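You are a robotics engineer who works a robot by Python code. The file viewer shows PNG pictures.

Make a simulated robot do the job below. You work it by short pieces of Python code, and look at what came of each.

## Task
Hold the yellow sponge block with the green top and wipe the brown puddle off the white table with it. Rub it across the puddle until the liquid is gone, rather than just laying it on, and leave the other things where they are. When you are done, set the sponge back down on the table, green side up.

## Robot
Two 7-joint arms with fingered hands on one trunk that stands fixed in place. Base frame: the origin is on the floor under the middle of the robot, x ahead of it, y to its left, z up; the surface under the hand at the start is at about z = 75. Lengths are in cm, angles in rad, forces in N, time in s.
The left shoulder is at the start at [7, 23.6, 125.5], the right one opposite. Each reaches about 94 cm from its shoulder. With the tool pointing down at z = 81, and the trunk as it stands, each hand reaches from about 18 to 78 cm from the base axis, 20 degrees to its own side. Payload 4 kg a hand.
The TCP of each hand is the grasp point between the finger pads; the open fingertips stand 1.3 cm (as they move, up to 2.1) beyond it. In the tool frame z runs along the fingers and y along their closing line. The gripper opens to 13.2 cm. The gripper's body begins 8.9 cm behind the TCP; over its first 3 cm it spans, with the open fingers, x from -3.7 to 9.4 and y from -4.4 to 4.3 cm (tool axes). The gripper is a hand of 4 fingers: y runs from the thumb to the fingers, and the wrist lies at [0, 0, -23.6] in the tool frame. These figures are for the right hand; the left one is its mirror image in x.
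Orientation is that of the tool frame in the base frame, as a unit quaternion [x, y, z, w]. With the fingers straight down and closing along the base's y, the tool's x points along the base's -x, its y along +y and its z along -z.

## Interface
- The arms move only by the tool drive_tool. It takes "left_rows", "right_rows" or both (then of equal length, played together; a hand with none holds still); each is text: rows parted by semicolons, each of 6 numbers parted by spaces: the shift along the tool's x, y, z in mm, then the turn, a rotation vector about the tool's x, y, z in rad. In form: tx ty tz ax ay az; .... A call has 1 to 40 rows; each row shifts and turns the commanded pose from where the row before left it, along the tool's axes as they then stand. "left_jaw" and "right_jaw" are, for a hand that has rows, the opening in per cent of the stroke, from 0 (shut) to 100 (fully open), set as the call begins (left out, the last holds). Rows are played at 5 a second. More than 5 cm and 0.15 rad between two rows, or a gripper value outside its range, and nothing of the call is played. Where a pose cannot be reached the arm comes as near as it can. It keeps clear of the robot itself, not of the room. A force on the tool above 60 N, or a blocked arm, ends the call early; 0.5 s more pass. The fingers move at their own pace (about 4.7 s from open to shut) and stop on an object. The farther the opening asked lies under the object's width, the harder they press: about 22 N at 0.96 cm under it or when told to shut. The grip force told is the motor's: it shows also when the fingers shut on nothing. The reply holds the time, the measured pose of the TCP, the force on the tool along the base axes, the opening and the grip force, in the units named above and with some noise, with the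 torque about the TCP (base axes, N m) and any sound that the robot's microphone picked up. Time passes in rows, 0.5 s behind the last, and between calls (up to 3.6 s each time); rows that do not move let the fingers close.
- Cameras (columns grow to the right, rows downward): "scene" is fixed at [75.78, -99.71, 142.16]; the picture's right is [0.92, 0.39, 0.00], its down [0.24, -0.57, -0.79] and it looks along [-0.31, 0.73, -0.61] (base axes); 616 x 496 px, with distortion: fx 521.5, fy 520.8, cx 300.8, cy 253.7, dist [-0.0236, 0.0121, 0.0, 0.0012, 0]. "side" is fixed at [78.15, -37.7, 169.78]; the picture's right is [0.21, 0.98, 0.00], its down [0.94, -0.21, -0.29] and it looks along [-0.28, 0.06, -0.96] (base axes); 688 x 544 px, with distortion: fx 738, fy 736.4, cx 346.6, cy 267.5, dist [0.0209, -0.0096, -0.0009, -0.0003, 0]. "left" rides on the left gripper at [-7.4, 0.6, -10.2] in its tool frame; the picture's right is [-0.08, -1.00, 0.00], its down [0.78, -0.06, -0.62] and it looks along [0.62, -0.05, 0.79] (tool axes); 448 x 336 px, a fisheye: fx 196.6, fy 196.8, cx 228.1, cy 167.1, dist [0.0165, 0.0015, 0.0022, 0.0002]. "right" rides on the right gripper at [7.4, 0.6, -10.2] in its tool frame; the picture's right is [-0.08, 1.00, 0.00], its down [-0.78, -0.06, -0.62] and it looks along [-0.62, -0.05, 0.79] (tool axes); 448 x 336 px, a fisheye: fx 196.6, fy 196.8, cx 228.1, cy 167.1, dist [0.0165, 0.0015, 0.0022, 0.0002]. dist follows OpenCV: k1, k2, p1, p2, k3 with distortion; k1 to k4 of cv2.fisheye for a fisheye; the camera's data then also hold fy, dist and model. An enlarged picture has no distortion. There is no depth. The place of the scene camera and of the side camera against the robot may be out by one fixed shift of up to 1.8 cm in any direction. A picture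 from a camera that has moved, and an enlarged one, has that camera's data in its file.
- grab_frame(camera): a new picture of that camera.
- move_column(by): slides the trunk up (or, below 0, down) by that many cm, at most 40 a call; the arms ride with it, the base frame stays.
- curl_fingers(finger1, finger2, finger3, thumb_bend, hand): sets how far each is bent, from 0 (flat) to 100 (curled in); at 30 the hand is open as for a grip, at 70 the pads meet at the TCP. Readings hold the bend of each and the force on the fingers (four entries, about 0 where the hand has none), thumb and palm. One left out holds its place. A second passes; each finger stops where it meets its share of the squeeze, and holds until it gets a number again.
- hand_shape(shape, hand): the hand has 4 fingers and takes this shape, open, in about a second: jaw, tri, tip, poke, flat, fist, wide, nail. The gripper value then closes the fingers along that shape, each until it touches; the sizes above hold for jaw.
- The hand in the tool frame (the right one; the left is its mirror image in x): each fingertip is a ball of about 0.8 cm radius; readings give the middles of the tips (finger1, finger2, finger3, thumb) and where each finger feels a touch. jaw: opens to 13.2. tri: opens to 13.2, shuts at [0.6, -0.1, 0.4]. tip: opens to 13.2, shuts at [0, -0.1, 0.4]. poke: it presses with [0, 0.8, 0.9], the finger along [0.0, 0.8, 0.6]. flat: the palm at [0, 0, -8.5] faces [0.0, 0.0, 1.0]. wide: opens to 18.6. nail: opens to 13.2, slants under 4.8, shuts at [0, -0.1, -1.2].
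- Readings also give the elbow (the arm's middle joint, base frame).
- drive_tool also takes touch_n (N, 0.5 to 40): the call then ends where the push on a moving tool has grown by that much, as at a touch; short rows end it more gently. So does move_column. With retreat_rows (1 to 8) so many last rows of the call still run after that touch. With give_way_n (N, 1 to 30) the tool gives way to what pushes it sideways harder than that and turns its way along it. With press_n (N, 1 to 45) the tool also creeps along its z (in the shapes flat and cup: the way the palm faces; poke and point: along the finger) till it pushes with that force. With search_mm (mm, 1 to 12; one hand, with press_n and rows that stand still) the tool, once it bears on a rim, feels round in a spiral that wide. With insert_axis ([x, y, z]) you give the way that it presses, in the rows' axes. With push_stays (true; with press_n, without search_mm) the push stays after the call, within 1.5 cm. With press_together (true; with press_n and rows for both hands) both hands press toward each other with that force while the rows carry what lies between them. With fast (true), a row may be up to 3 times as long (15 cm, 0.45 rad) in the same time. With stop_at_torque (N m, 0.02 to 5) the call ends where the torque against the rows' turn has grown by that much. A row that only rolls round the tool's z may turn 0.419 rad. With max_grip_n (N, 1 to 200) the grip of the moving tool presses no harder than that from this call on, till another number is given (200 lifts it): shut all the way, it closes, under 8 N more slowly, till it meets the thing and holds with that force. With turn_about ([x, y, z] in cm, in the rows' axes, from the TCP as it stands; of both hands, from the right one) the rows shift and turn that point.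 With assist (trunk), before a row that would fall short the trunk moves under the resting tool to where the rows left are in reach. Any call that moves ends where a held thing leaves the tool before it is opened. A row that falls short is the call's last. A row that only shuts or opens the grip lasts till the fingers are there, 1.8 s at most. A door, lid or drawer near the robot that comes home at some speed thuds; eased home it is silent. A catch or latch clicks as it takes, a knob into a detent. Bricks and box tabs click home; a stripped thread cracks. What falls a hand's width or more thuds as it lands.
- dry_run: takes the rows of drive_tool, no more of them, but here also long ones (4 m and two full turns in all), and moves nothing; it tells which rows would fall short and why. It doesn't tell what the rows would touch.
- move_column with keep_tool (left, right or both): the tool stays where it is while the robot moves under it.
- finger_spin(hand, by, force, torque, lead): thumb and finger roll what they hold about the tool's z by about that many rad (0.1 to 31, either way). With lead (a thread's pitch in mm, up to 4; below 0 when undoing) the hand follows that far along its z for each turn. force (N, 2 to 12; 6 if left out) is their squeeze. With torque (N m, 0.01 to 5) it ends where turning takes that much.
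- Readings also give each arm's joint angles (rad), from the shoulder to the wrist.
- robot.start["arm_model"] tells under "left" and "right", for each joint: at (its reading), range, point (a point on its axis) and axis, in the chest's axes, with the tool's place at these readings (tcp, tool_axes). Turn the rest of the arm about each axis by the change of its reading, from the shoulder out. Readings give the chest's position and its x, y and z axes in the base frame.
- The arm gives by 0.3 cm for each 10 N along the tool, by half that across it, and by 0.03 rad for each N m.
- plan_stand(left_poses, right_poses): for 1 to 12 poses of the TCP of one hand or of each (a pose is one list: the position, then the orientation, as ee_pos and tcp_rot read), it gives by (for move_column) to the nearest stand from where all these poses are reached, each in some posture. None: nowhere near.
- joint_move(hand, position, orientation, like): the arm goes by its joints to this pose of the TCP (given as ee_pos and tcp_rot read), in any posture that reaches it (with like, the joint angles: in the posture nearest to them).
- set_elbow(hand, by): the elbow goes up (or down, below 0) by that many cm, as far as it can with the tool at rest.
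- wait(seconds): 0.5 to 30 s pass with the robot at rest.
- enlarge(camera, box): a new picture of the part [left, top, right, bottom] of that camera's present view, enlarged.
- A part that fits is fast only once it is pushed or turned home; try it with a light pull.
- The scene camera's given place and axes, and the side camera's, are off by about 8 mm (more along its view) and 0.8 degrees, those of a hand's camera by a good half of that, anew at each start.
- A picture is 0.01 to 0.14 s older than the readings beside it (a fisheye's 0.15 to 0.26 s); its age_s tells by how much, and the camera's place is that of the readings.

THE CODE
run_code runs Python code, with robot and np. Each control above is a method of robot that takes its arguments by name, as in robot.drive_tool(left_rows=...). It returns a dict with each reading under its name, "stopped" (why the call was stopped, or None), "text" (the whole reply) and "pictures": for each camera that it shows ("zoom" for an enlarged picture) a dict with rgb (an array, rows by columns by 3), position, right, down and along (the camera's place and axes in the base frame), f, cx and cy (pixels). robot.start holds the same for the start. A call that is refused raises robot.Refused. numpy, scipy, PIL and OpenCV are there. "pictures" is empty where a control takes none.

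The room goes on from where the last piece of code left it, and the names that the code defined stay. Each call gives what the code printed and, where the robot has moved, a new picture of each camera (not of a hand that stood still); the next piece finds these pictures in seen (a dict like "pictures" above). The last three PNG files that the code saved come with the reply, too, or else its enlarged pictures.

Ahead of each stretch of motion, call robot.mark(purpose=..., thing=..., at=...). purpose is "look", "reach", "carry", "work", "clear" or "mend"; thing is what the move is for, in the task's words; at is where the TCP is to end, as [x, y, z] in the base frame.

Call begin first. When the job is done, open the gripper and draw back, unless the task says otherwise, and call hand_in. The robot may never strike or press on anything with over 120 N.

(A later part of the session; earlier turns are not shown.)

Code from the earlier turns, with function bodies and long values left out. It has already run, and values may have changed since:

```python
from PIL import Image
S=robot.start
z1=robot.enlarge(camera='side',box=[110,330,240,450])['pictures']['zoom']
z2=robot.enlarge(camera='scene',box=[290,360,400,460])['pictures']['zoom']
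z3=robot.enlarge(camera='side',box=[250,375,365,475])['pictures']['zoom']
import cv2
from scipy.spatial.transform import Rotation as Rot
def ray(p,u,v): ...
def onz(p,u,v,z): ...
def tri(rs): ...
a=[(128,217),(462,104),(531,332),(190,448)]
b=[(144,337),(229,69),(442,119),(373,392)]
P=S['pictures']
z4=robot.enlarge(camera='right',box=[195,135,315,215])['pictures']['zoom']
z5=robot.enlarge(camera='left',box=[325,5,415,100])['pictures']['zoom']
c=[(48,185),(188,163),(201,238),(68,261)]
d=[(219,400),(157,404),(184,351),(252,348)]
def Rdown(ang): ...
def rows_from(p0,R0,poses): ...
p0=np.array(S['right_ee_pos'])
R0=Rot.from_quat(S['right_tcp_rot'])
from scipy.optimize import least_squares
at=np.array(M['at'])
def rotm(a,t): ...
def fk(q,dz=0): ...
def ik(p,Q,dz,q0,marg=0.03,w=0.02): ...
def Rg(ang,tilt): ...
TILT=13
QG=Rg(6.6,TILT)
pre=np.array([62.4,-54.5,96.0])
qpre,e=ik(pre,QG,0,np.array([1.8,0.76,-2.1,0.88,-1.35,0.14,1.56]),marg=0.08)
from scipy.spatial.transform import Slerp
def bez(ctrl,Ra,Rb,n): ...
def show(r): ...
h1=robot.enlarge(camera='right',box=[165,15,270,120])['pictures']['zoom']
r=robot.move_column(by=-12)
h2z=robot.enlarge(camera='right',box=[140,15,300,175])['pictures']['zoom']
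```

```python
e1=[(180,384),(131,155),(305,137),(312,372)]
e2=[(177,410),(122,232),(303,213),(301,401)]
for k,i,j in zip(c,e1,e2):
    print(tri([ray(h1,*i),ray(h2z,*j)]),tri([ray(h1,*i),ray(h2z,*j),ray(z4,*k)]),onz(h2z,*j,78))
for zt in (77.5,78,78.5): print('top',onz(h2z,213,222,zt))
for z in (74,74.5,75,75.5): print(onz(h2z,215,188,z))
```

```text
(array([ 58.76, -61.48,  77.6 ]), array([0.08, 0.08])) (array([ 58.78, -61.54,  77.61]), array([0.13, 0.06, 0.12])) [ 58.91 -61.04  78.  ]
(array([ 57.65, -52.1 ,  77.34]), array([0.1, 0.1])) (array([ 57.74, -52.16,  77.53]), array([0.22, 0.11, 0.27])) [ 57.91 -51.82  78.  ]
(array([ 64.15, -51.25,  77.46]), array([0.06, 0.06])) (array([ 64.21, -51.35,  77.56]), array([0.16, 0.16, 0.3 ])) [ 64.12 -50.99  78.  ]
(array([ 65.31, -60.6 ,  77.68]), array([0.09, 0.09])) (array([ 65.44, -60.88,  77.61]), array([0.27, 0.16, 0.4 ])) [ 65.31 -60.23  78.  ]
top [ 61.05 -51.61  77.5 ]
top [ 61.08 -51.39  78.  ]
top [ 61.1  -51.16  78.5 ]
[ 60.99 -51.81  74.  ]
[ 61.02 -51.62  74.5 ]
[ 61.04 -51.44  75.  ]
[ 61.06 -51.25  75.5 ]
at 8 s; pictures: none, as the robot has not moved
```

```python
def proj(p,X):
    d=np.array(X)-np.array(p['position']);x,y,z=d@p['right'],d@p['down'],d@p['along']
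    return np.array([p['f']*x/z+p['cx'],p['f']*y/z+p['cy']]),p['f']/z
Rn=Rot.from_quat(r['right_tcp_rot']);tips=np.array(r['right_ee_pos'])+Rn.apply(r['right_fingertips'])
zs=[robot.enlarge(camera='scene',box=[280,325,430,460])['pictures']['zoom'],robot.enlarge(camera='right',box=[90,130,160,200])['pictures']['zoom'],robot.enlarge(camera='right',box=[285,90,385,190])['pictures']['zoom']]
for i,z in enumerate(zs):
    im=cv2.resize(np.ascontiguousarray(z['rgb']),None,fx=2,fy=2,interpolation=cv2.INTER_CUBIC)
    im=(255*(im/255.)**0.6).astype(np.uint8)
    for t in tips:
        u,s=proj(z,t);print(i,u*2,s*1.6)
        if abs(u).max()<2000 and s>0: cv2.circle(im,tuple(int(x) for x in u*2),int(s*1.6),(255,0,0),1)
    Image.fromarray(im).save(f'tips{i}.png')
```

```text
0 [893.09 404.62] 41.88246906141141
0 [875.55 479.28] 43.02971054789378
0 [860.35 558.08] 44.34166471705579
0 [111.03 297.61] 41.15500800996551
1 [2744.36  -35.94] 131.01503595430347
1 [2629.01  277.04] 116.37034331608018
1 [2547.29  546.92] 104.83565421637832
1 [514.38 422.35] 111.25939526542896
2 [399.26 349.17] 82.02345653964721
2 [327.05 545.12] 72.85497979651396
2 [275.88 714.08] 65.63355621580575
2 [-996.85  636.09] 69.65521251594622
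at 8 s; pictures: tips0.png, tips1.png, tips2.png
```

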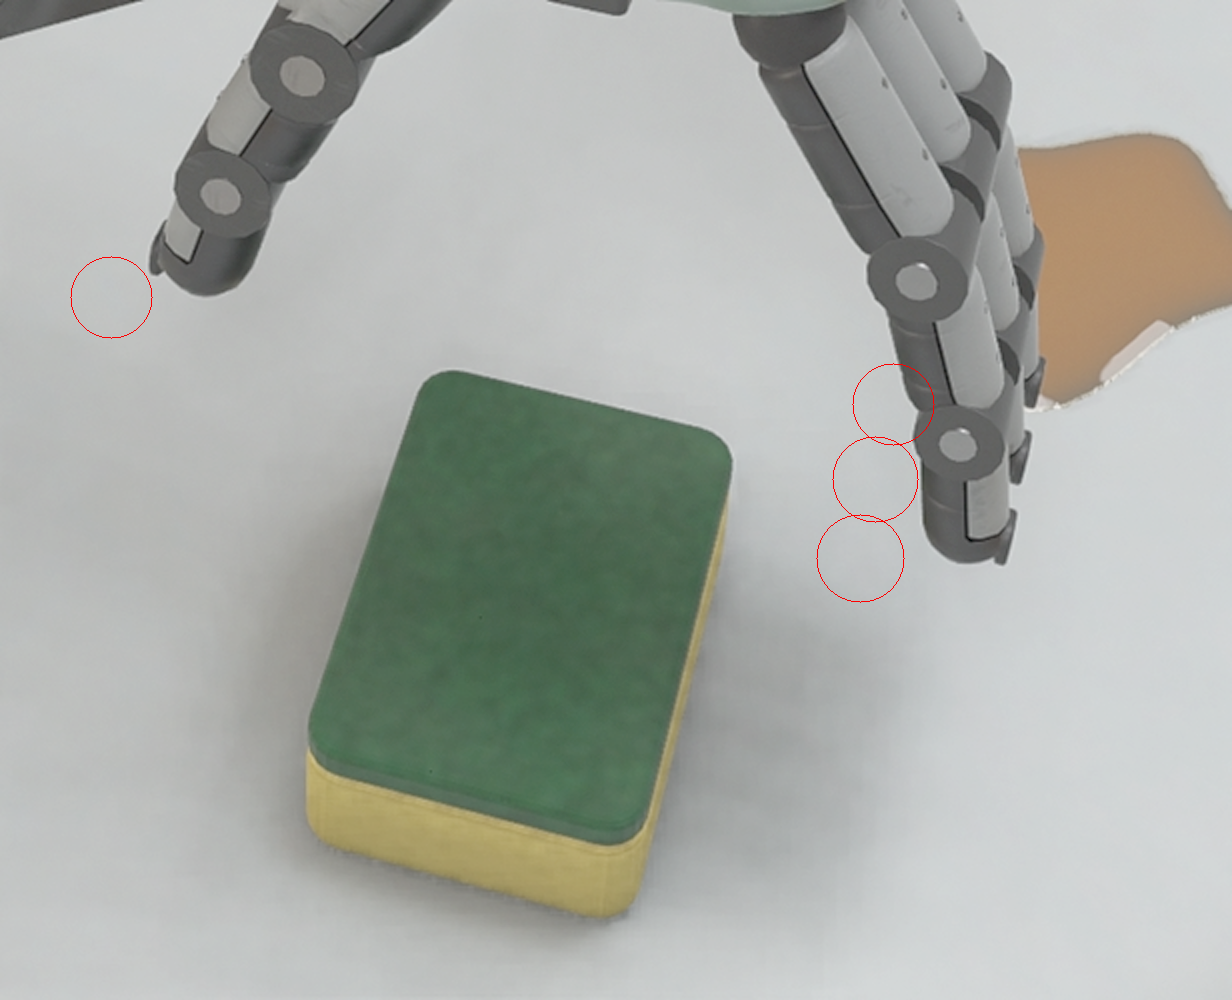

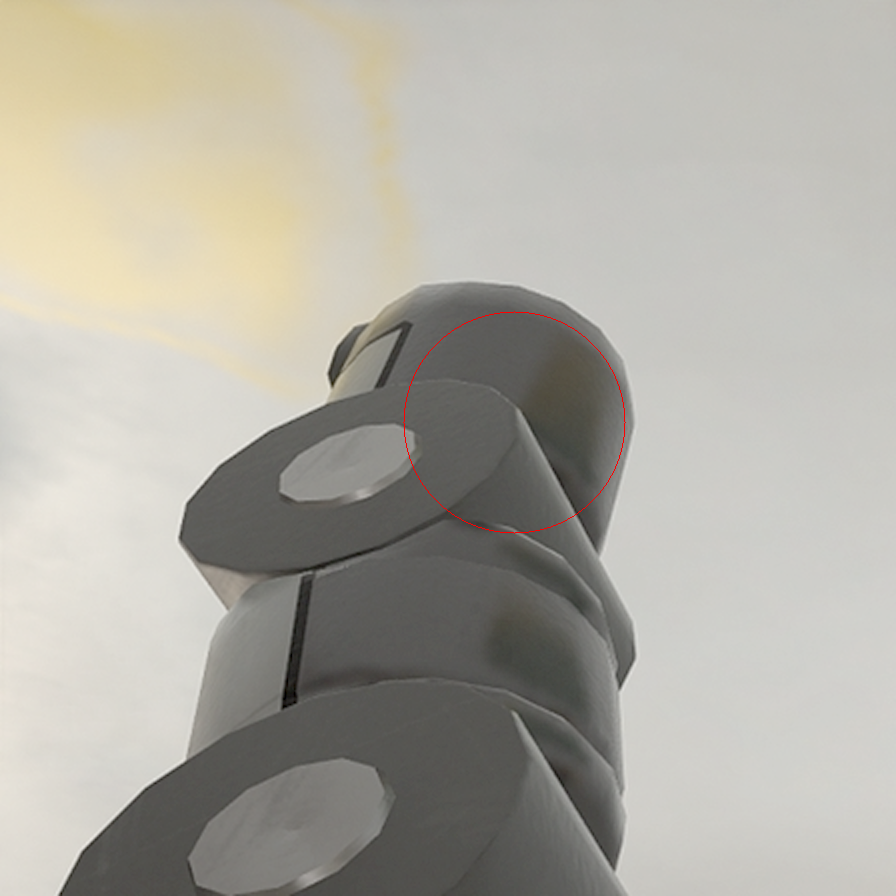

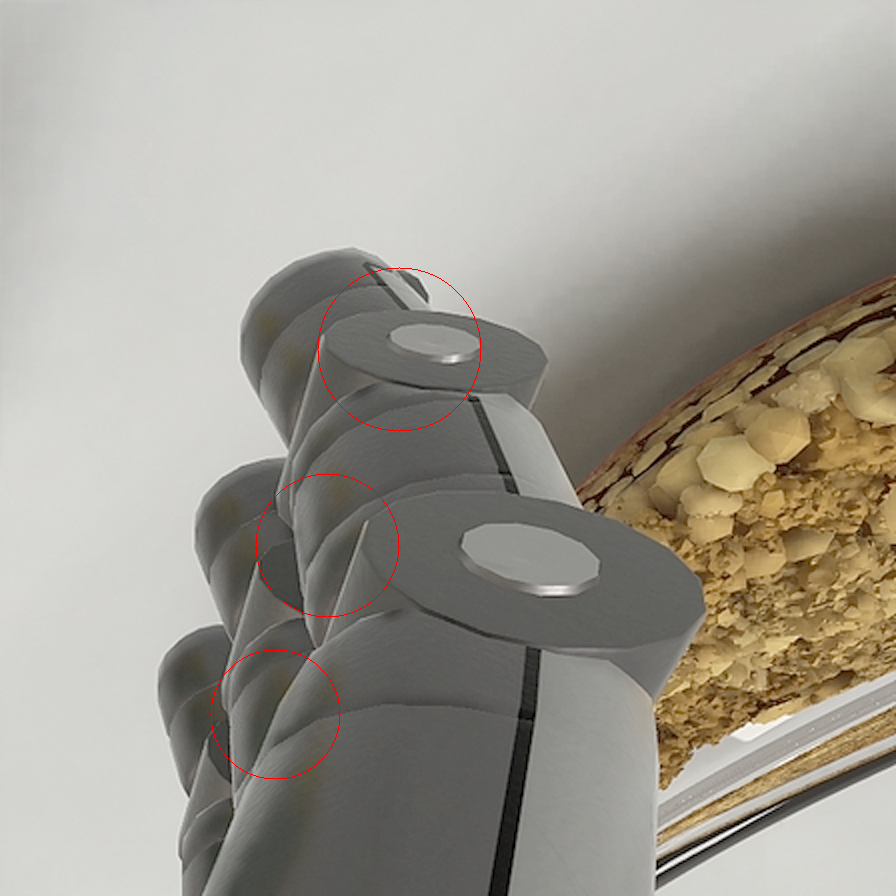

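```python
def adj(p,x,Rt=None):
    q=dict(p);t=x[:3];w=x[3:]
    if Rt is not None: t=Rt.apply(t);w=Rt.apply(w)
    W=Rot.from_rotvec(w);q['position']=np.array(p['position'])+t
    for k in ('right','down','along'): q[k]=W.apply(np.array(p[k]))
    return q
def res(x):
    xs,xd,xr,xl=x[:6],x[6:12],x[12:18],x[18:24];zt=x[24];C=np.c_[x[25:33].reshape(4,2),np.full(4,zt)];sh=x[33:36]
    out=[]
    def add(p,X,uv,sig):
        o,dd=ray(p,*uv);v=X-o;out.extend(np.cross(v,dd)/sig)
    for i in range(4):
        add(adj(z1,xd),C[i],a[i],0.1);add(adj(z2,xs),C[i],b[i],0.1);add(adj(z4,xr,R0),C[i],c[i],0.2);add(adj(z5,xl),C[i],d[i],0.25)
        add(adj(h1,xr,Rn),C[i],e1[i],0.15);add(adj(h2z,xr,Rn),C[i],e2[i],0.15)
    add(adj(zs[0],xs),tips[3],(103,124),0.12);add(adj(zs[0],xs),tips[2],(485,257.5),0.12)
    add(adj(zs[1],xr,Rn),tips[3],(245.5,209),0.1)
    for t,uv in zip(tips,[(169,171.5),(139,270),(116,350)]): add(adj(zs[2],xr,Rn),t,uv,0.12)
    t0=p0+R0.apply(S['right_fingertips'])
    add(adj(P['scene'],xs),t0[3],(151,253),0.25);add(adj(P['side'],xd),t0[2],(163,137),0.3)
    add(adj(seen['side'],xd),tips[2],(171,452),0.3)
    out.extend((xs[:3]-sh)/0.8);out.extend((xd[:3]-sh)/0.8);out.extend(sh/0.8);out.extend(xs[3:]/0.012);out.extend(xd[3:]/0.012)
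    for y in (xr,xl): out.extend(y[:3]/0.4);out.extend(y[3:]/0.007)
    return np.array(out)
x0=np.r_[np.zeros(24),77.6,58.8,-61.5,57.7,-52.1,64.2,-51.3,65.4,-60.7,0,0,0]
s=least_squares(res,x0);X=s.x;sd=np.sqrt(np.diag(np.linalg.inv(s.jac.T@s.jac)))
print(s.cost,X[:24].reshape(4,6),X[24],sd[24]);C=X[25:33].reshape(4,2);print(C,C.mean(0))
XS,XD,XR=X[:6],X[6:12],X[12:18]
zz=adj(z2,XS);print(onz(zz,260,363,X[24]),[onz(zz,256,424,X[24]-h) for h in (2.8,3,3.2,3.4)])
PUD=np.array([onz(adj(z3,XD),*q,X[24]-3.1) for q in [(135,280),(170,175),(250,122),(350,102),(420,135),(470,200),(538,280),(490,360),(430,433),(310,383),(170,340)]]);print(PUD)
```

```text
8.632655437144843 [[-0.93 -0.19 -1.23 -0.01  0.    0.01]
 [-0.31  0.16 -0.74 -0.    0.   -0.  ]
 [ 0.15  0.29 -0.3  -0.01 -0.    0.  ]
 [-0.11 -0.13  0.11 -0.    0.   -0.  ]] 77.85555104305459 0.125418058435681
[[ 59.24 -61.28]
 [ 58.12 -51.81]
 [ 64.65 -51.01]
 [ 65.75 -60.5 ]] [ 61.94 -56.15]
[ 62.56 -60.83  77.86] [array([ 62.58, -60.95,  75.06]), array([ 62.55, -60.83,  74.86]), array([ 62.51, -60.71,  74.66]), array([ 62.47, -60.59,  74.46])]
[[ 68.5  -45.58  74.76]
 [ 66.31 -44.33  74.76]
 [ 65.52 -42.27  74.76]
 [ 65.57 -39.89  74.76]
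 [ 66.67 -38.45  74.76]
 [ 68.39 -37.62  74.76]
 [ 70.52 -36.47  74.76]
 [ 72.04 -37.94  74.76]
 [ 73.34 -39.63  74.76]
 [ 71.65 -42.09  74.76]
 [ 70.01 -45.05  74.76]]
at 8 s; pictures: none, as the robot has not moved
```

```python
TILT=12;QG=Rg(6.8,TILT);G=np.array([61.98,-55.87,77.85])
def cur(r): return np.array(r['right_ee_pos']),Rot.from_quat(r['right_tcp_rot'])
p,R=cur(r)
rows=rows_from(p,R,bez([p,G],R,QG,7))
print(robot.dry_run(right_rows=rows_from(p,R,[(G,QG),(G+[0,0,3],QG),([68,-50,79],Rg(60,TILT)),([68,-50,77.5],Rg(60,TILT)),([73,-35,77.5],Rg(60,TILT))]))['text'])
robot.mark(purpose='reach',thing='yellow sponge block with the green top',at=G.tolist())
r=robot.drive_tool(right_rows=rows,right_jaw=70);show(r)
if not r['stopped'] and abs(r['right_force'][2])<3:
    r=robot.drive_tool(right_rows='; '.join(['0 0 0 0 0 0']*7),right_jaw=0,max_grip_n=20);print(r['text'])
zz=robot.enlarge(camera='scene',box=[280,340,430,470])
```

```text
every row is in reach
right fingertips at the last pose, as now bent (base frame): [[74.8, -27.6, 76.4], [76.7, -28.8, 76.8], [78.7, -29.9, 77.3], [69.3, -41.7, 77.0]]
stopped None
time_s 9.2
right_ee_pos [62.06, -56.06, 77.78]
right_tcp_rot [0.659, 0.744, -0.071, 0.078]
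right_force [0.2, -0.5, 0.8]
right_ft_torque [-0.01, 0.03, -0.02]
right_gripper_width 9.23
right_gripper_force 0.1
right_finger forces [0.0, 0.0, 0.0, 0.1, 0.0, 0.1]
right_fingertips [[2.29, 5.4, 0.5], [0.02, 5.38, 0.53], [-2.32, 5.48, 0.48], [-0.05, -5.55, 0.37]]
right_joint angles [1.705, 0.787, -2.115, 0.902, -1.272, 0.134, 1.593]
right_elbow [33.39, -46.25, 115.23]
chest position [0.57, -0.23, 113.41]
time_s: 15.0
left_ee_pos: [54.93, -11.05, 101.48]
left_tcp_rot: [0.001, 1.0, 0.001, -0.001]
left_force: [0.4, 0.3, 0.7]
left_mean force: [-0.03, -0.11, -0.04]
left_ft_torque: [0.01, 0.01, 0.01]
left_gripper_width: 13.16
left_gripper_force: 0.1
left_shape: jaw
left_bend: [30.0, 30.0, 30.0, 30.0]
left_finger forces: [0.0, 0.0, 0.0, 0.0, 0.0, 0.0]
left_fingertips: [[-2.32, 7.34, 0.49], [0.09, 7.44, 0.51], [2.32, 7.44, 0.5], [0.01, -7.53, 0.41]]
left_joint angles: [2.279, -0.281, -2.136, 1.1, -1.194, 0.944, -1.778]
left_elbow: [33.0, 11.24, 133.62]
right_ee_pos: [61.84, -56.05, 78.02]
right_tcp_rot: [0.66, 0.744, -0.074, 0.077]
right_force: [0.5, 0.1, 4.3]
right_mean force: [0.23, -0.04, 1.33]
right_ft_torque: [-0.05, 0.13, 0.01]
right_gripper_width: 2.08
right_gripper_force: 19.9
right_shape: jaw
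right_bend: [74.0, 73.0, 74.0, 52.0]
right_finger forces: [0.0, 0.0, 0.0, 0.0, 0.0, 0.1]
right_fingertips: [[2.23, -0.3, 0.38], [0.05, -0.07, 0.51], [-2.36, -0.3, 0.26], [0.07, -3.86, 0.32]]
right_joint angles: [1.707, 0.785, -2.117, 0.899, -1.278, 0.136, 1.59]
right_elbow: [33.58, -46.02, 115.46]
right joints allow a turn about the tool's z of: [1.571, -4.712]
trunk travel left (down, up): [-61.4, 32.6]
chest position: [0.52, -0.18, 113.42]
chest axes: [[1.0, 0.0, -0.0037], [0.0, 1.0, 0.002], [0.0037, -0.002, 1.0]]
at 15 s; pictures: scene, right, side, 070_zoom.png
```

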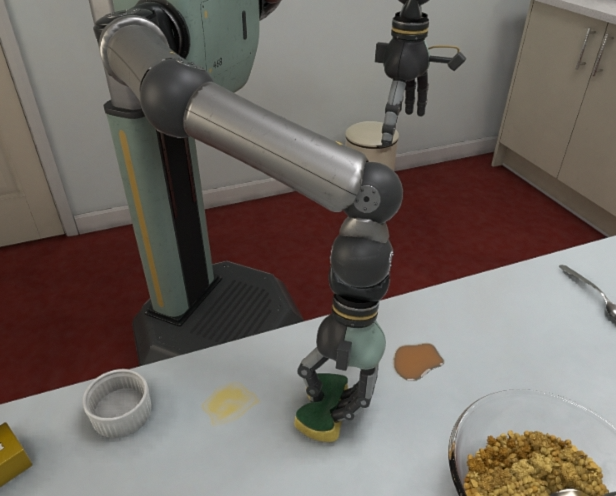

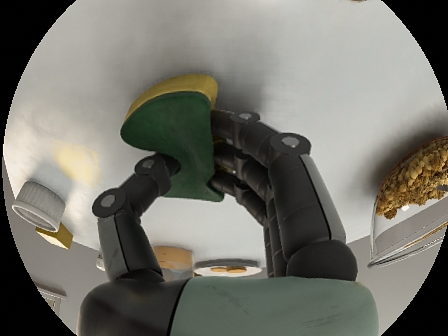

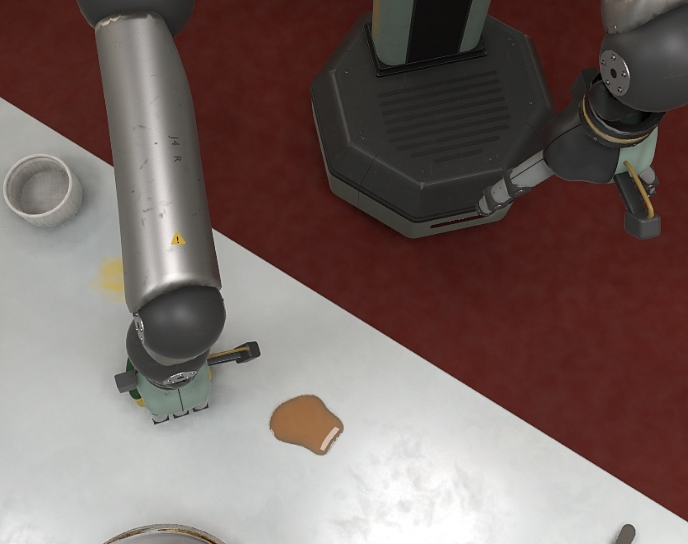

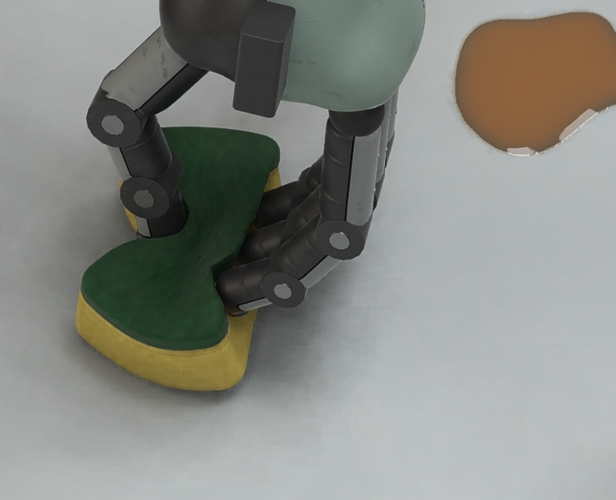

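```python
za=robot.enlarge(camera='right',box=[100,55,280,235])['pictures']['zoom']
zb=robot.enlarge(camera='left',box=[385,55,448,125])['pictures']['zoom']
zc=robot.enlarge(camera='scene',box=[285,365,385,450])['pictures']['zoom']
p,R=cur(r);print(p+R.apply(r['right_fingertips']))
```

```text
[[ 61.29 -54.    77.18]
 [ 61.77 -56.12  77.51]
 [ 61.82 -58.43  78.27]
 [ 58.   -56.51  77.73]]
at 15 s; pictures: 072_zoom.png, 073_zoom.png, 074_zoom.png
```

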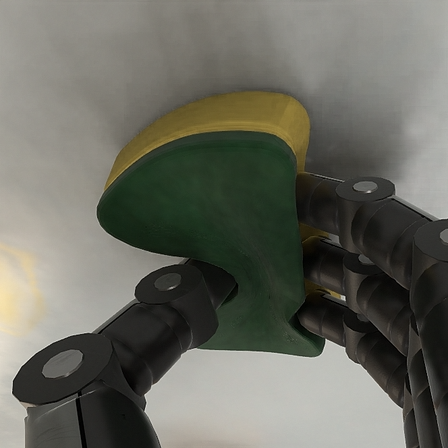

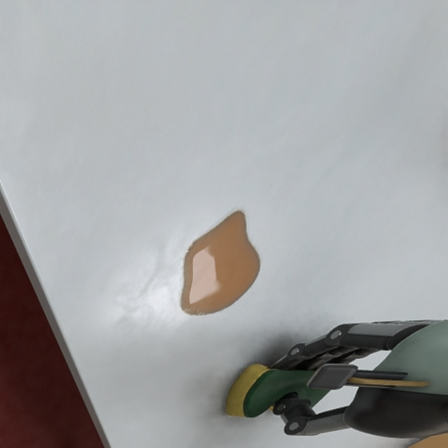

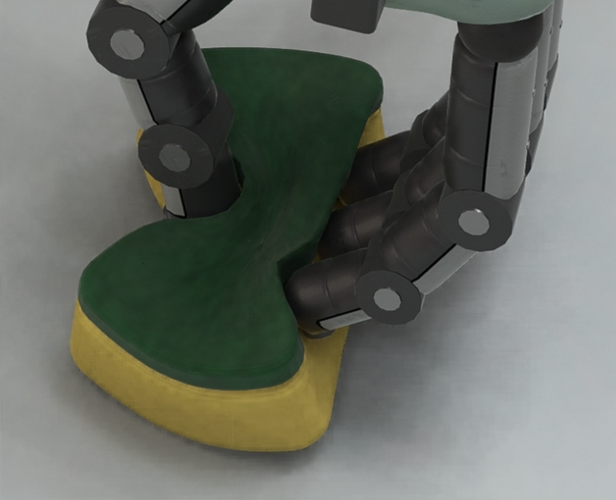

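```python
TILT=8;QG=Rg(6.8,TILT);G2=np.array([61.1,-56.1,77.25])
p,R=cur(r)
robot.mark(purpose='mend',thing='yellow sponge block with the green top',at=G2.tolist())
r=robot.drive_tool(right_rows='0 0 0 0 0 0; '+rows_from(p,R,bez([p,G2],R,QG,4)),right_jaw=62);show(r)
za=robot.enlarge(camera='right',box=[110,55,310,255])['pictures']['zoom']
zc=robot.enlarge(camera='scene',box=[285,360,395,455])['pictures']['zoom']
```

```text
stopped None
time_s 17.4
right_ee_pos [61.09, -56.08, 77.02]
right_tcp_rot [0.662, 0.746, -0.045, 0.053]
right_force [0.2, 0.3, -0.3]
right_ft_torque [-0.02, 0.0, -0.02]
right_gripper_width 8.2
right_gripper_force 0.2
right_finger forces [0.0, 0.0, 0.0, 0.0, 0.0, 0.1]
right_fingertips [[2.31, 4.9, 0.54], [-0.02, 4.9, 0.44], [-2.32, 4.88, 0.59], [-0.02, -5.06, 0.39]]
right_joint angles [1.686, 0.813, -2.096, 0.878, -1.262, 0.199, 1.55]
right_elbow [33.12, -46.92, 114.83]
chest position [0.55, -0.23, 113.41]
at 17 s; pictures: scene, right, side, 076_zoom.png, 077_zoom.png
```

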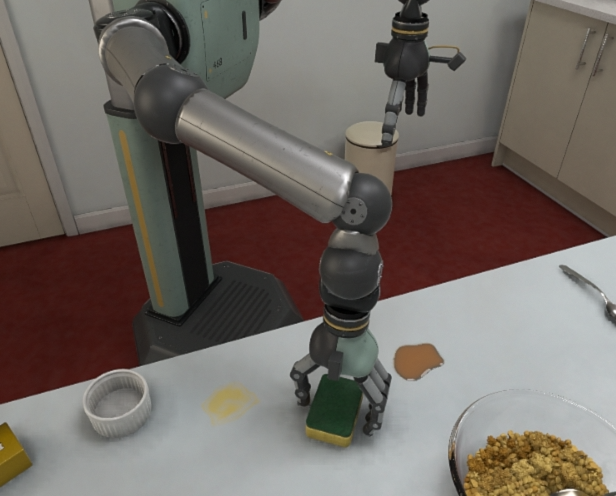

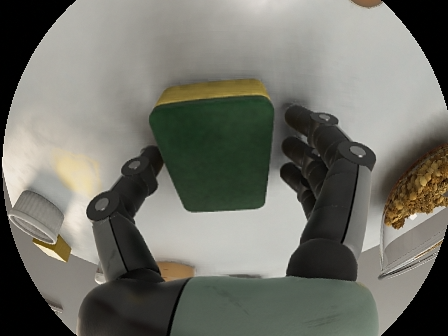

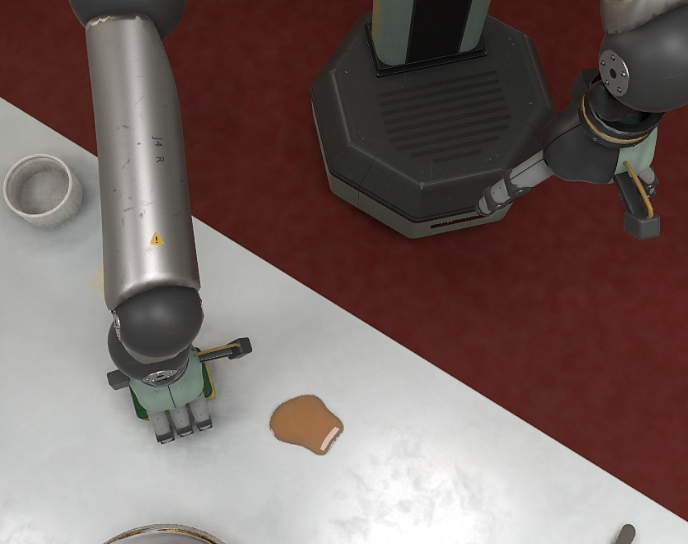

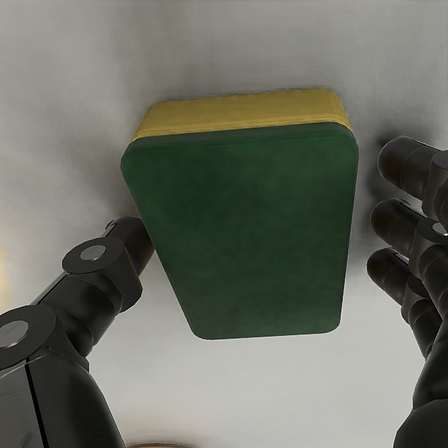

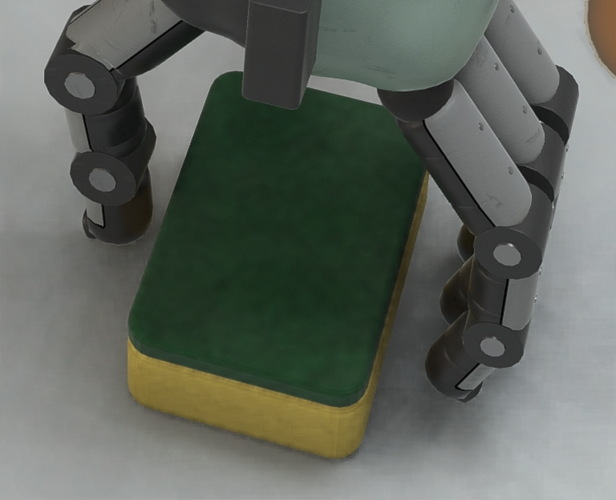

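```python
robot.mark(purpose='reach',thing='yellow sponge block with the green top',at=[61.1,-56.1,77.2])
r=robot.drive_tool(right_rows='0 0 -1.8 0 0 0; '+'; '.join(['0 0 0 0 0 0']*4),right_jaw=35,max_grip_n=10);show(r);print(r['right_mean force'])
za=robot.enlarge(camera='right',box=[110,55,310,255])['pictures']['zoom']
zc=robot.enlarge(camera='scene',box=[285,360,395,455])['pictures']['zoom']
```

```text
stopped None
time_s 18.8
right_ee_pos [61.27, -55.96, 77.01]
right_tcp_rot [0.662, 0.746, -0.045, 0.053]
right_force [0.2, -0.6, -0.3]
right_ft_torque [0.04, -0.02, -0.04]
right_gripper_width 5.4
right_gripper_force 10.4
right_finger forces [0.1, 0.0, 0.1, 0.0, 0.1, 0.0]
right_fingertips [[2.23, 3.29, 0.49], [-0.01, 3.24, 0.49], [-2.28, 3.17, 0.48], [-0.05, -3.83, 0.36]]
right_joint angles [1.691, 0.817, -2.094, 0.887, -1.267, 0.195, 1.552]
right_elbow [32.74, -46.84, 114.89]
chest position [0.56, -0.23, 113.41]
[-0.1, 0.2, 0.07]
at 19 s; pictures: scene, right, side, 080_zoom.png, 081_zoom.png
```

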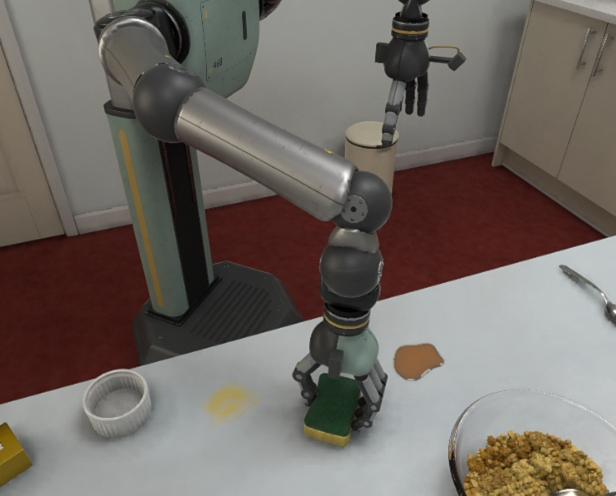

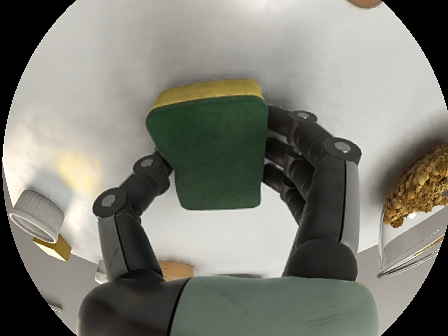

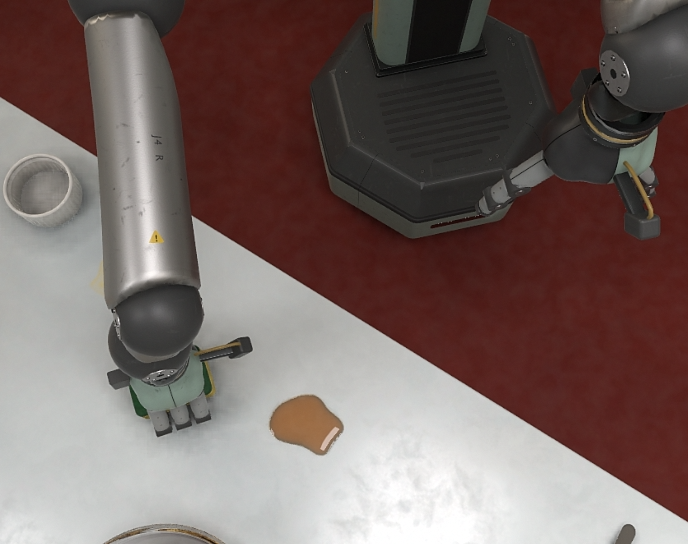

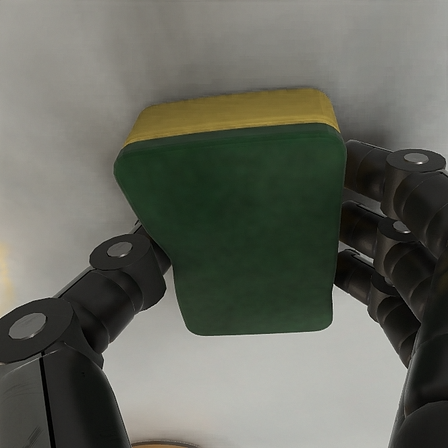

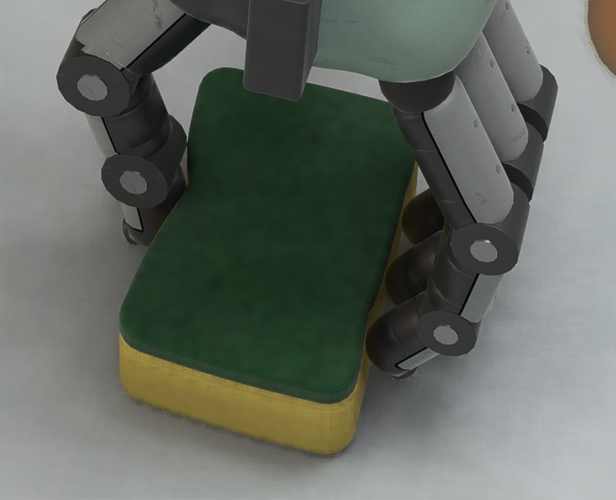

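```python
ANG=72;QW=Rg(ANG,TILT)
tv=np.array([np.cos(np.radians(ANG)),np.sin(np.radians(ANG)),0]);nv=np.array([tv[1],-tv[0],0])
PC=np.array([69.3,-41.0,77.0])
print((PUD-PC)@tv,(PUD-PC)@nv)
W0=PC-8.5*tv+[0,0,0.2]
p,R=cur(r)
path=bez([p,p+[0,0,4.5],W0+[0,0,4.5],W0],R,QW,14)
sl=Slerp([0,1],Rot.concatenate([R,QW]))
fr=[0.0,0.04,0.12,0.23,0.35,0.47,0.59,0.71,0.82,0.92,0.98,1,1,1]
path=[(q,sl(f)) for (q,_),f in zip(path,fr)]
dr=robot.dry_run(right_rows=rows_from(p,R,path+[(PC+7*tv,QW),(PC+7*tv+1.5*nv,QW),(PC-7*tv+1.5*nv,QW),(PC-7*tv-1.5*nv,QW)]))['text'];print(dr)
if dr.startswith('every row'):
    robot.mark(purpose='carry',thing='yellow sponge block with the green top',at=W0.tolist())
    r=robot.drive_tool(right_rows=rows_from(p,R,path));show(r)
    zc=robot.enlarge(camera='scene',box=[330,320,460,430])['pictures']['zoom']
```

```text
[-4.6  -4.09 -2.38 -0.1   1.61  2.93  4.68  3.76  2.56 -0.31 -3.63] [ 0.65 -1.81 -3.21 -3.89 -3.29 -1.91 -0.24  1.66  3.42  2.57  1.92]
every row is in reach
right fingertips at the last pose, as now bent (base frame): [[64.5, -43.8, 76.4], [66.6, -44.5, 76.7], [68.8, -45.3, 77.1], [64.7, -50.4, 76.9]]
stopped None
time_s 22.5
right_ee_pos [66.74, -48.95, 77.51]
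right_tcp_rot [0.157, 0.985, -0.007, 0.068]
right_force [0.6, -0.6, 0.3]
right_ft_torque [0.03, 0.04, 0.0]
right_gripper_width 4.75
right_gripper_force 2.8
right_finger forces [0.1, 0.0, 0.0, 0.0, 0.0, 0.1]
right_fingertips [[2.34, 2.84, 0.46], [0.03, 2.89, 0.43], [-2.29, 2.78, 0.5], [-0.03, -3.7, 0.37]]
right_joint angles [1.705, 0.745, -2.119, 0.922, -1.127, 0.283, 0.559]
right_elbow [34.17, -45.32, 115.42]
chest position [0.57, -0.2, 113.46]
at 23 s; pictures: scene, right, side, 085_zoom.png
```

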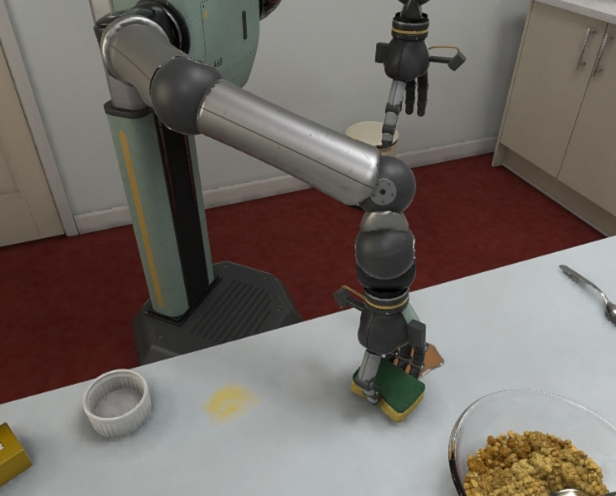

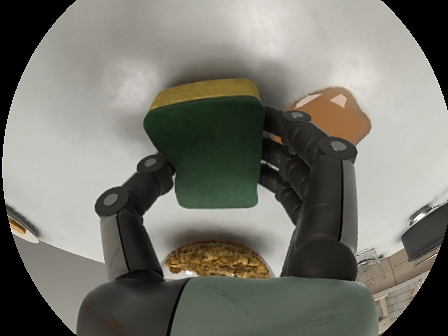

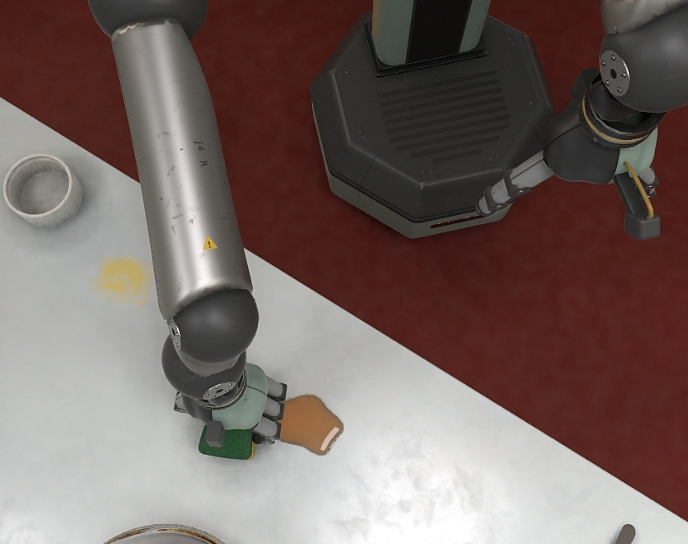

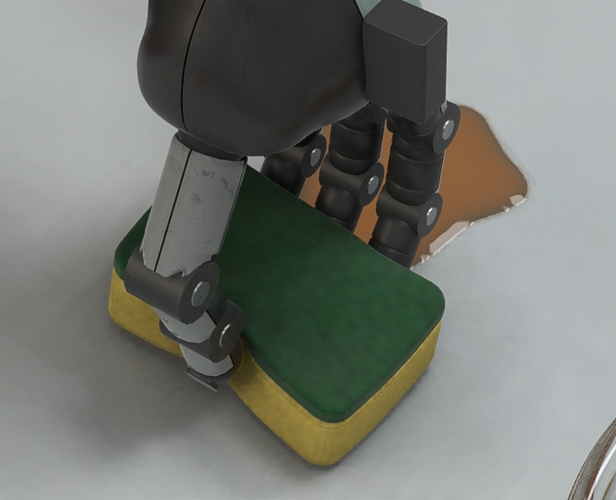

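```python
def wipe_rows(pts,step=1.2):
    # pts: (t,n) offsets, the first is where the tool stands
    out=[]
    for A,B in zip(pts[:-1],pts[1:]):
        D=(B[0]-A[0])*tv+(B[1]-A[1])*nv;n=max(1,int(np.ceil(np.linalg.norm(D)/step)))
        t=QW.inv().apply(D/n)*10
        out+=[f'{t[0]:.2f} {t[1]:.2f} {t[2]:.2f} 0 0 0']*n
    return out
robot.mark(purpose='work',thing='brown puddle',at=(PC+6*tv).tolist())
rows=['0 0 2 0 0 0','0 0 2 0 0 0','0 0 0 0 0 0']+wipe_rows([(-8.5,0),(6,0)],1.1)
r=robot.drive_tool(right_rows='; '.join(rows),right_jaw=30,press_n=3.5);show(r);print(r['text'][-700:])
zc=robot.enlarge(camera='scene',box=[345,295,485,425])['pictures']['zoom']
```

```text
stopped None
time_s 26.4
right_ee_pos [71.23, -35.16, 76.71]
right_tcp_rot [0.157, 0.985, -0.007, 0.068]
right_force [0.0, -1.5, 3.1]
right_ft_torque [-0.05, 0.0, -0.01]
right_gripper_width 4.17
right_gripper_force 5.1
right_finger forces [0.3, 0.1, 0.0, 0.1, 0.0, 0.0]
right_fingertips [[2.28, 2.51, 0.38], [-0.02, 2.59, 0.41], [-2.25, 2.47, 0.53], [0.04, -3.37, 0.26]]
right_joint angles [1.639, 0.485, -2.026, 0.841, -1.173, 0.236, 0.733]
right_elbow [39.08, -37.37, 114.52]
chest position [0.56, -0.15, 113.46]

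right_force: [0.0, -1.5, 3.1]
right_ft_torque: [-0.05, 0.0, -0.01]
right_gripper_width: 4.17
right_gripper_force: 5.1
right_shape: jaw
right_bend: [60.0, 59.0, 60.0, 55.0]
right_finger forces: [0.3, 0.1, 0.0, 0.1, 0.0, 0.0]
right_fingertips: [[2.28, 2.51, 0.38], [-0.02, 2.59, 0.41], [-2.25, 2.47, 0.53], [0.04, -3.37, 0.26]]
right_touch: [[2.78, 2.35, 1.3], -, -, -]
right_joint angles: [1.639, 0.485, -2.026, 0.841, -1.173, 0.236, 0.733]
right_elbow: [39.08, -37.37, 114.52]
right joints allow a turn about the tool's z of: [2.618, -4.014]
trunk travel left (down, up): [-61.4, 32.6]
chest position: [0.56, -0.15, 113.46]
chest axes: [[1.0, 0.0, -0.004], [0.0, 1.0, 0.0016], [0.004, -0.0016, 1.0]]
at 26 s; pictures: scene, right, side, 088_zoom.png
```

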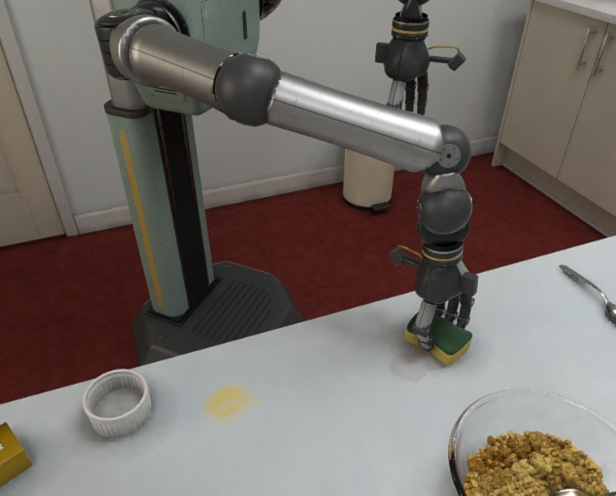

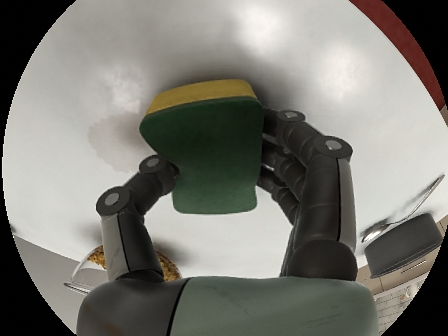

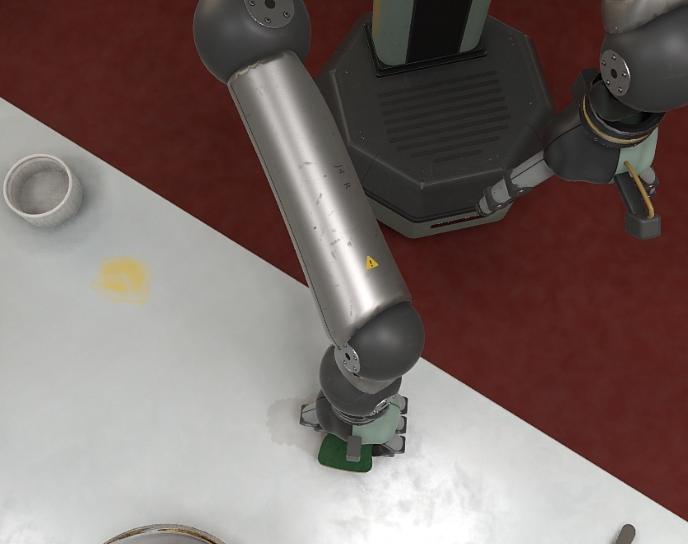

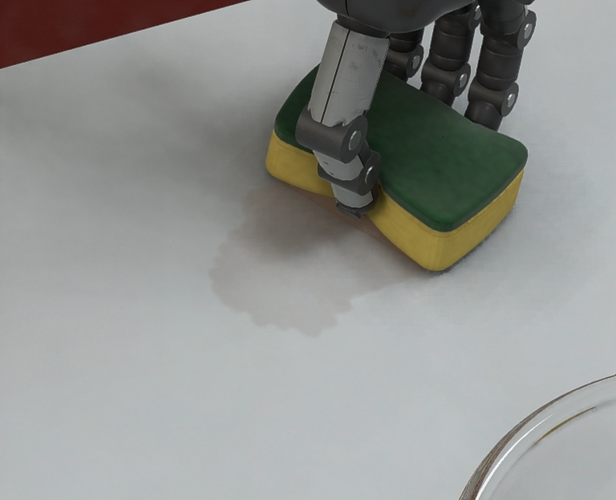

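```python
rows=wipe_rows([(6,0),(3.5,0.8),(-6,0.8),(-7,0),(-6,-0.9),(6.3,-0.9),(7.3,0),(6.3,0.5),(-8,0)],1.4);print(len(rows))
robot.mark(purpose='work',thing='brown puddle',at=(PC-8*tv).tolist())
r=robot.drive_tool(right_rows='; '.join(rows),press_n=3.0);show(r);print(r.get('right_touch'))
zc=robot.enlarge(camera='scene',box=[345,305,485,435])['pictures']['zoom']
zd=robot.enlarge(camera='side',box=[230,350,420,500])['pictures']['zoom']
```

```text
33
stopped None
time_s 33.5
right_ee_pos [66.92, -48.46, 76.75]
right_tcp_rot [0.155, 0.985, -0.004, 0.068]
right_force [0.7, 1.8, 3.1]
right_ft_torque [0.02, 0.02, 0.01]
right_gripper_width 4.13
right_gripper_force 4.3
right_finger forces [0.7, 0.0, 0.0, 0.0, 0.0, 0.0]
right_fingertips [[2.41, 2.64, 0.55], [-0.02, 2.59, 0.41], [-2.29, 2.65, 0.5], [-0.03, -3.25, 0.42]]
right_joint angles [1.632, 0.747, -1.972, 0.876, -1.185, 0.206, 0.497]
right_elbow [34.24, -44.94, 113.8]
chest position [0.52, -0.18, 113.46]
[[2.83, 2.67, 1.42], None, None, None]
at 33 s; pictures: scene, right, side, 091_zoom.png, 092_zoom.png
```

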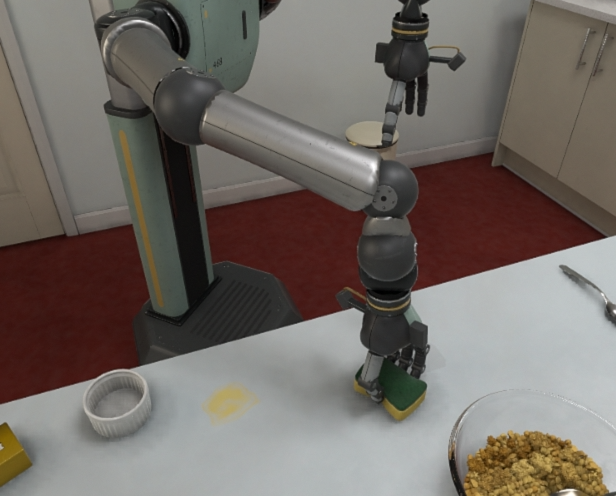

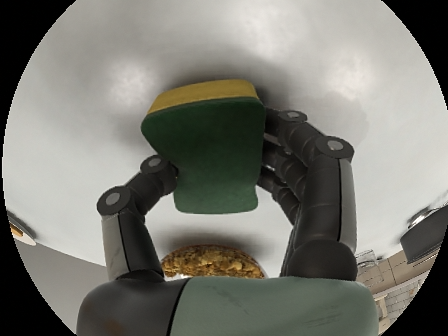

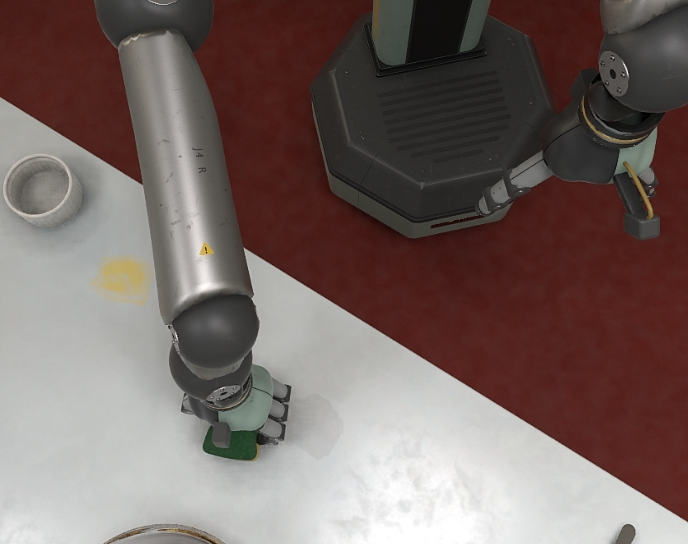

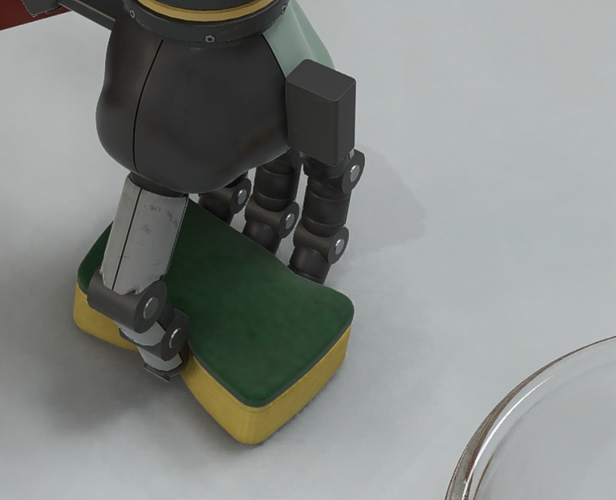

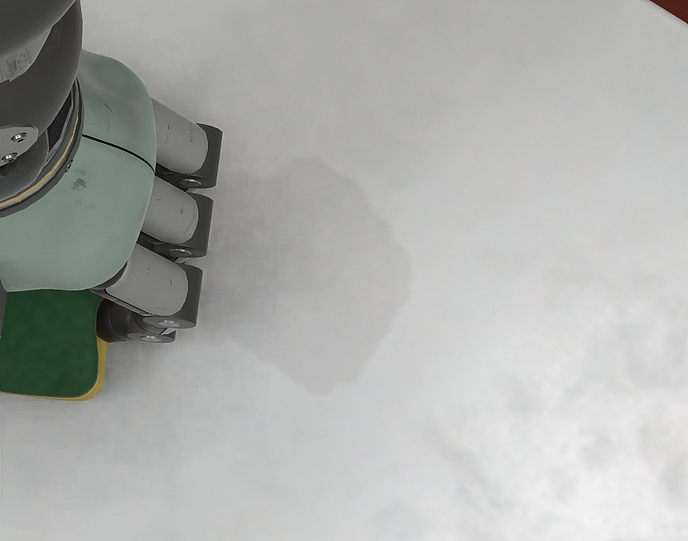

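```python
import os,glob
print(sorted(os.listdir('.'))[-25:])
def enh(im,box=(230,360,400,490)):
    l,t,rr,bb=box
    x=cv2.GaussianBlur(im[t:bb,l:rr].astype(np.float32),(0,0),0.8)
    return cv2.resize(np.clip((x-140)*3.2,0,255).astype(np.uint8),None,fx=4,fy=4,interpolation=cv2.INTER_CUBIC)
fs=sorted(glob.glob('*side*.png'))[-2:];print(fs)
ims=[np.array(Image.open(f).convert('RGB')) for f in fs]
Image.fromarray(np.hstack([enh(i) for i in ims])).save('cmp.png')
im=zd['rgb'].astype(float)
for a_,b_ in [((395,275),(425,275)),((325,378),(325,408)),((310,175),(310,145))]:
    i_=im[a_[1]-6:a_[1]+6,a_[0]-6:a_[0]+6].mean((0,1));o_=im[b_[1]-6:b_[1]+6,b_[0]-6:b_[0]+6].mean((0,1));print(i_,o_,100*i_/o_)
E=np.array([onz(adj(zd,XD),*q,74.9) for q in [(240,172),(305,157),(365,195),(411,270),(380,340),(325,394),(240,345)]]);print((E-PC)@tv,(E-PC)@nv)
```

```text
['.link', '.mark', '.new', '.shown', 'now.json', 'pics', 'printed.txt', 'tips0.png', 'tips1.png', 'tips2.png']
[]
Traceback (most recent call last):
  File "code21", line 10, in <module>
    Image.fromarray(np.hstack([enh(i) for i in ims])).save('cmp.png')
                    ~~~~~~~~~^^^^^^^^^^^^^^^^^^^^^^^
ValueError: need at least one array to concatenate
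at 33 s; pictures: none, as the robot has not moved
```

```python
def contrast(z):
    im=z['rgb'].astype(float)
    for a_,b_ in [((395,275),(425,275)),((325,378),(325,408)),((310,175),(310,145))]:
        i_=im[a_[1]-6:a_[1]+6,a_[0]-6:a_[0]+6].mean((0,1));o_=im[b_[1]-6:b_[1]+6,b_[0]-6:b_[0]+6].mean((0,1));print(i_,o_,100*i_/o_)
contrast(zd)
Image.fromarray(enh(seen['side']['rgb'])).save('cmp.png')
E=np.array([onz(adj(zd,XD),*q,74.9) for q in [(240,172),(305,157),(365,195),(411,270),(380,340),(325,394),(240,345)]]);print((E-PC)@tv,(E-PC)@nv)
```

```text
[188.58 189.32 187.14] [200.91 201.76 199.96] [93.86 93.84 93.59]
[186.6  187.72 187.05] [195.65 197.92 197.  ] [95.38 94.84 94.95]
[167.56 165.74 162.27] [174.1  173.2  170.21] [96.25 95.69 95.34]
[-1.6   0.61  2.84  4.69  3.86  2.16 -0.92] [-3.25 -3.99 -2.88 -0.47  1.99  3.96  2.61]
at 33 s; pictures: cmp.png
```

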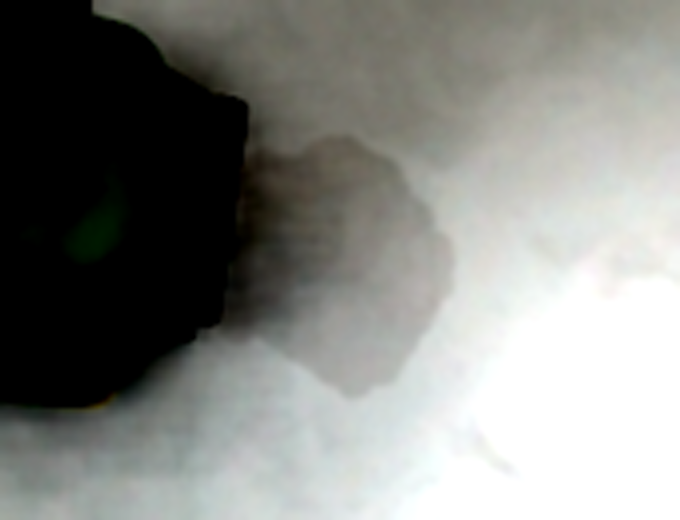

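```python
rows=wipe_rows([(-8,0),(-6,0.6),(6,0.6),(7,0),(6,-0.6),(-6,-0.6),(-8,0)],1.2);print(len(rows))
robot.mark(purpose='work',thing='brown puddle',at=(PC-8*tv).tolist())
r=robot.drive_tool(right_rows='; '.join(rows),press_n=3.2);show(r);print(r.get('right_touch'))
zd2=robot.enlarge(camera='side',box=[230,350,420,500])['pictures']['zoom'];contrast(zd2)
Image.fromarray(np.hstack([enh(seen['side']['rgb']),enh(robot.grab_frame(camera='side')['pictures']['side']['rgb'])])).save('cmp.png')
Image.fromarray(zd2['rgb']).save('zd2.png')
```

```text
26
stopped None
time_s 39.2
right_ee_pos [66.88, -48.32, 76.83]
right_tcp_rot [0.155, 0.985, -0.004, 0.068]
right_force [-0.1, 0.9, 3.1]
right_ft_torque [0.02, 0.02, -0.02]
right_gripper_width 4.16
right_gripper_force 4.6
right_finger forces [0.6, 0.1, 0.0, 0.1, 0.0, 0.0]
right_fingertips [[2.25, 2.71, 0.43], [-0.02, 2.59, 0.41], [-2.29, 2.65, 0.5], [-0.03, -3.25, 0.42]]
right_joint angles [1.604, 0.747, -1.902, 0.855, -1.218, 0.166, 0.468]
right_elbow [34.47, -44.96, 113.46]
chest position [0.53, -0.17, 113.46]
[[2.77, 2.61, 1.35], None, None, None]
[191.81 193.06 191.37] [200.58 201.48 199.56] [95.63 95.82 95.9 ]
[189.72 191.53 191.04] [195.22 197.9  197.11] [97.18 96.78 96.92]
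[170.08 168.9  165.6 ] [174.08 173.35 169.98] [97.7  97.43 97.42]
at 39 s; pictures: scene, side, cmp.png, zd2.png
```

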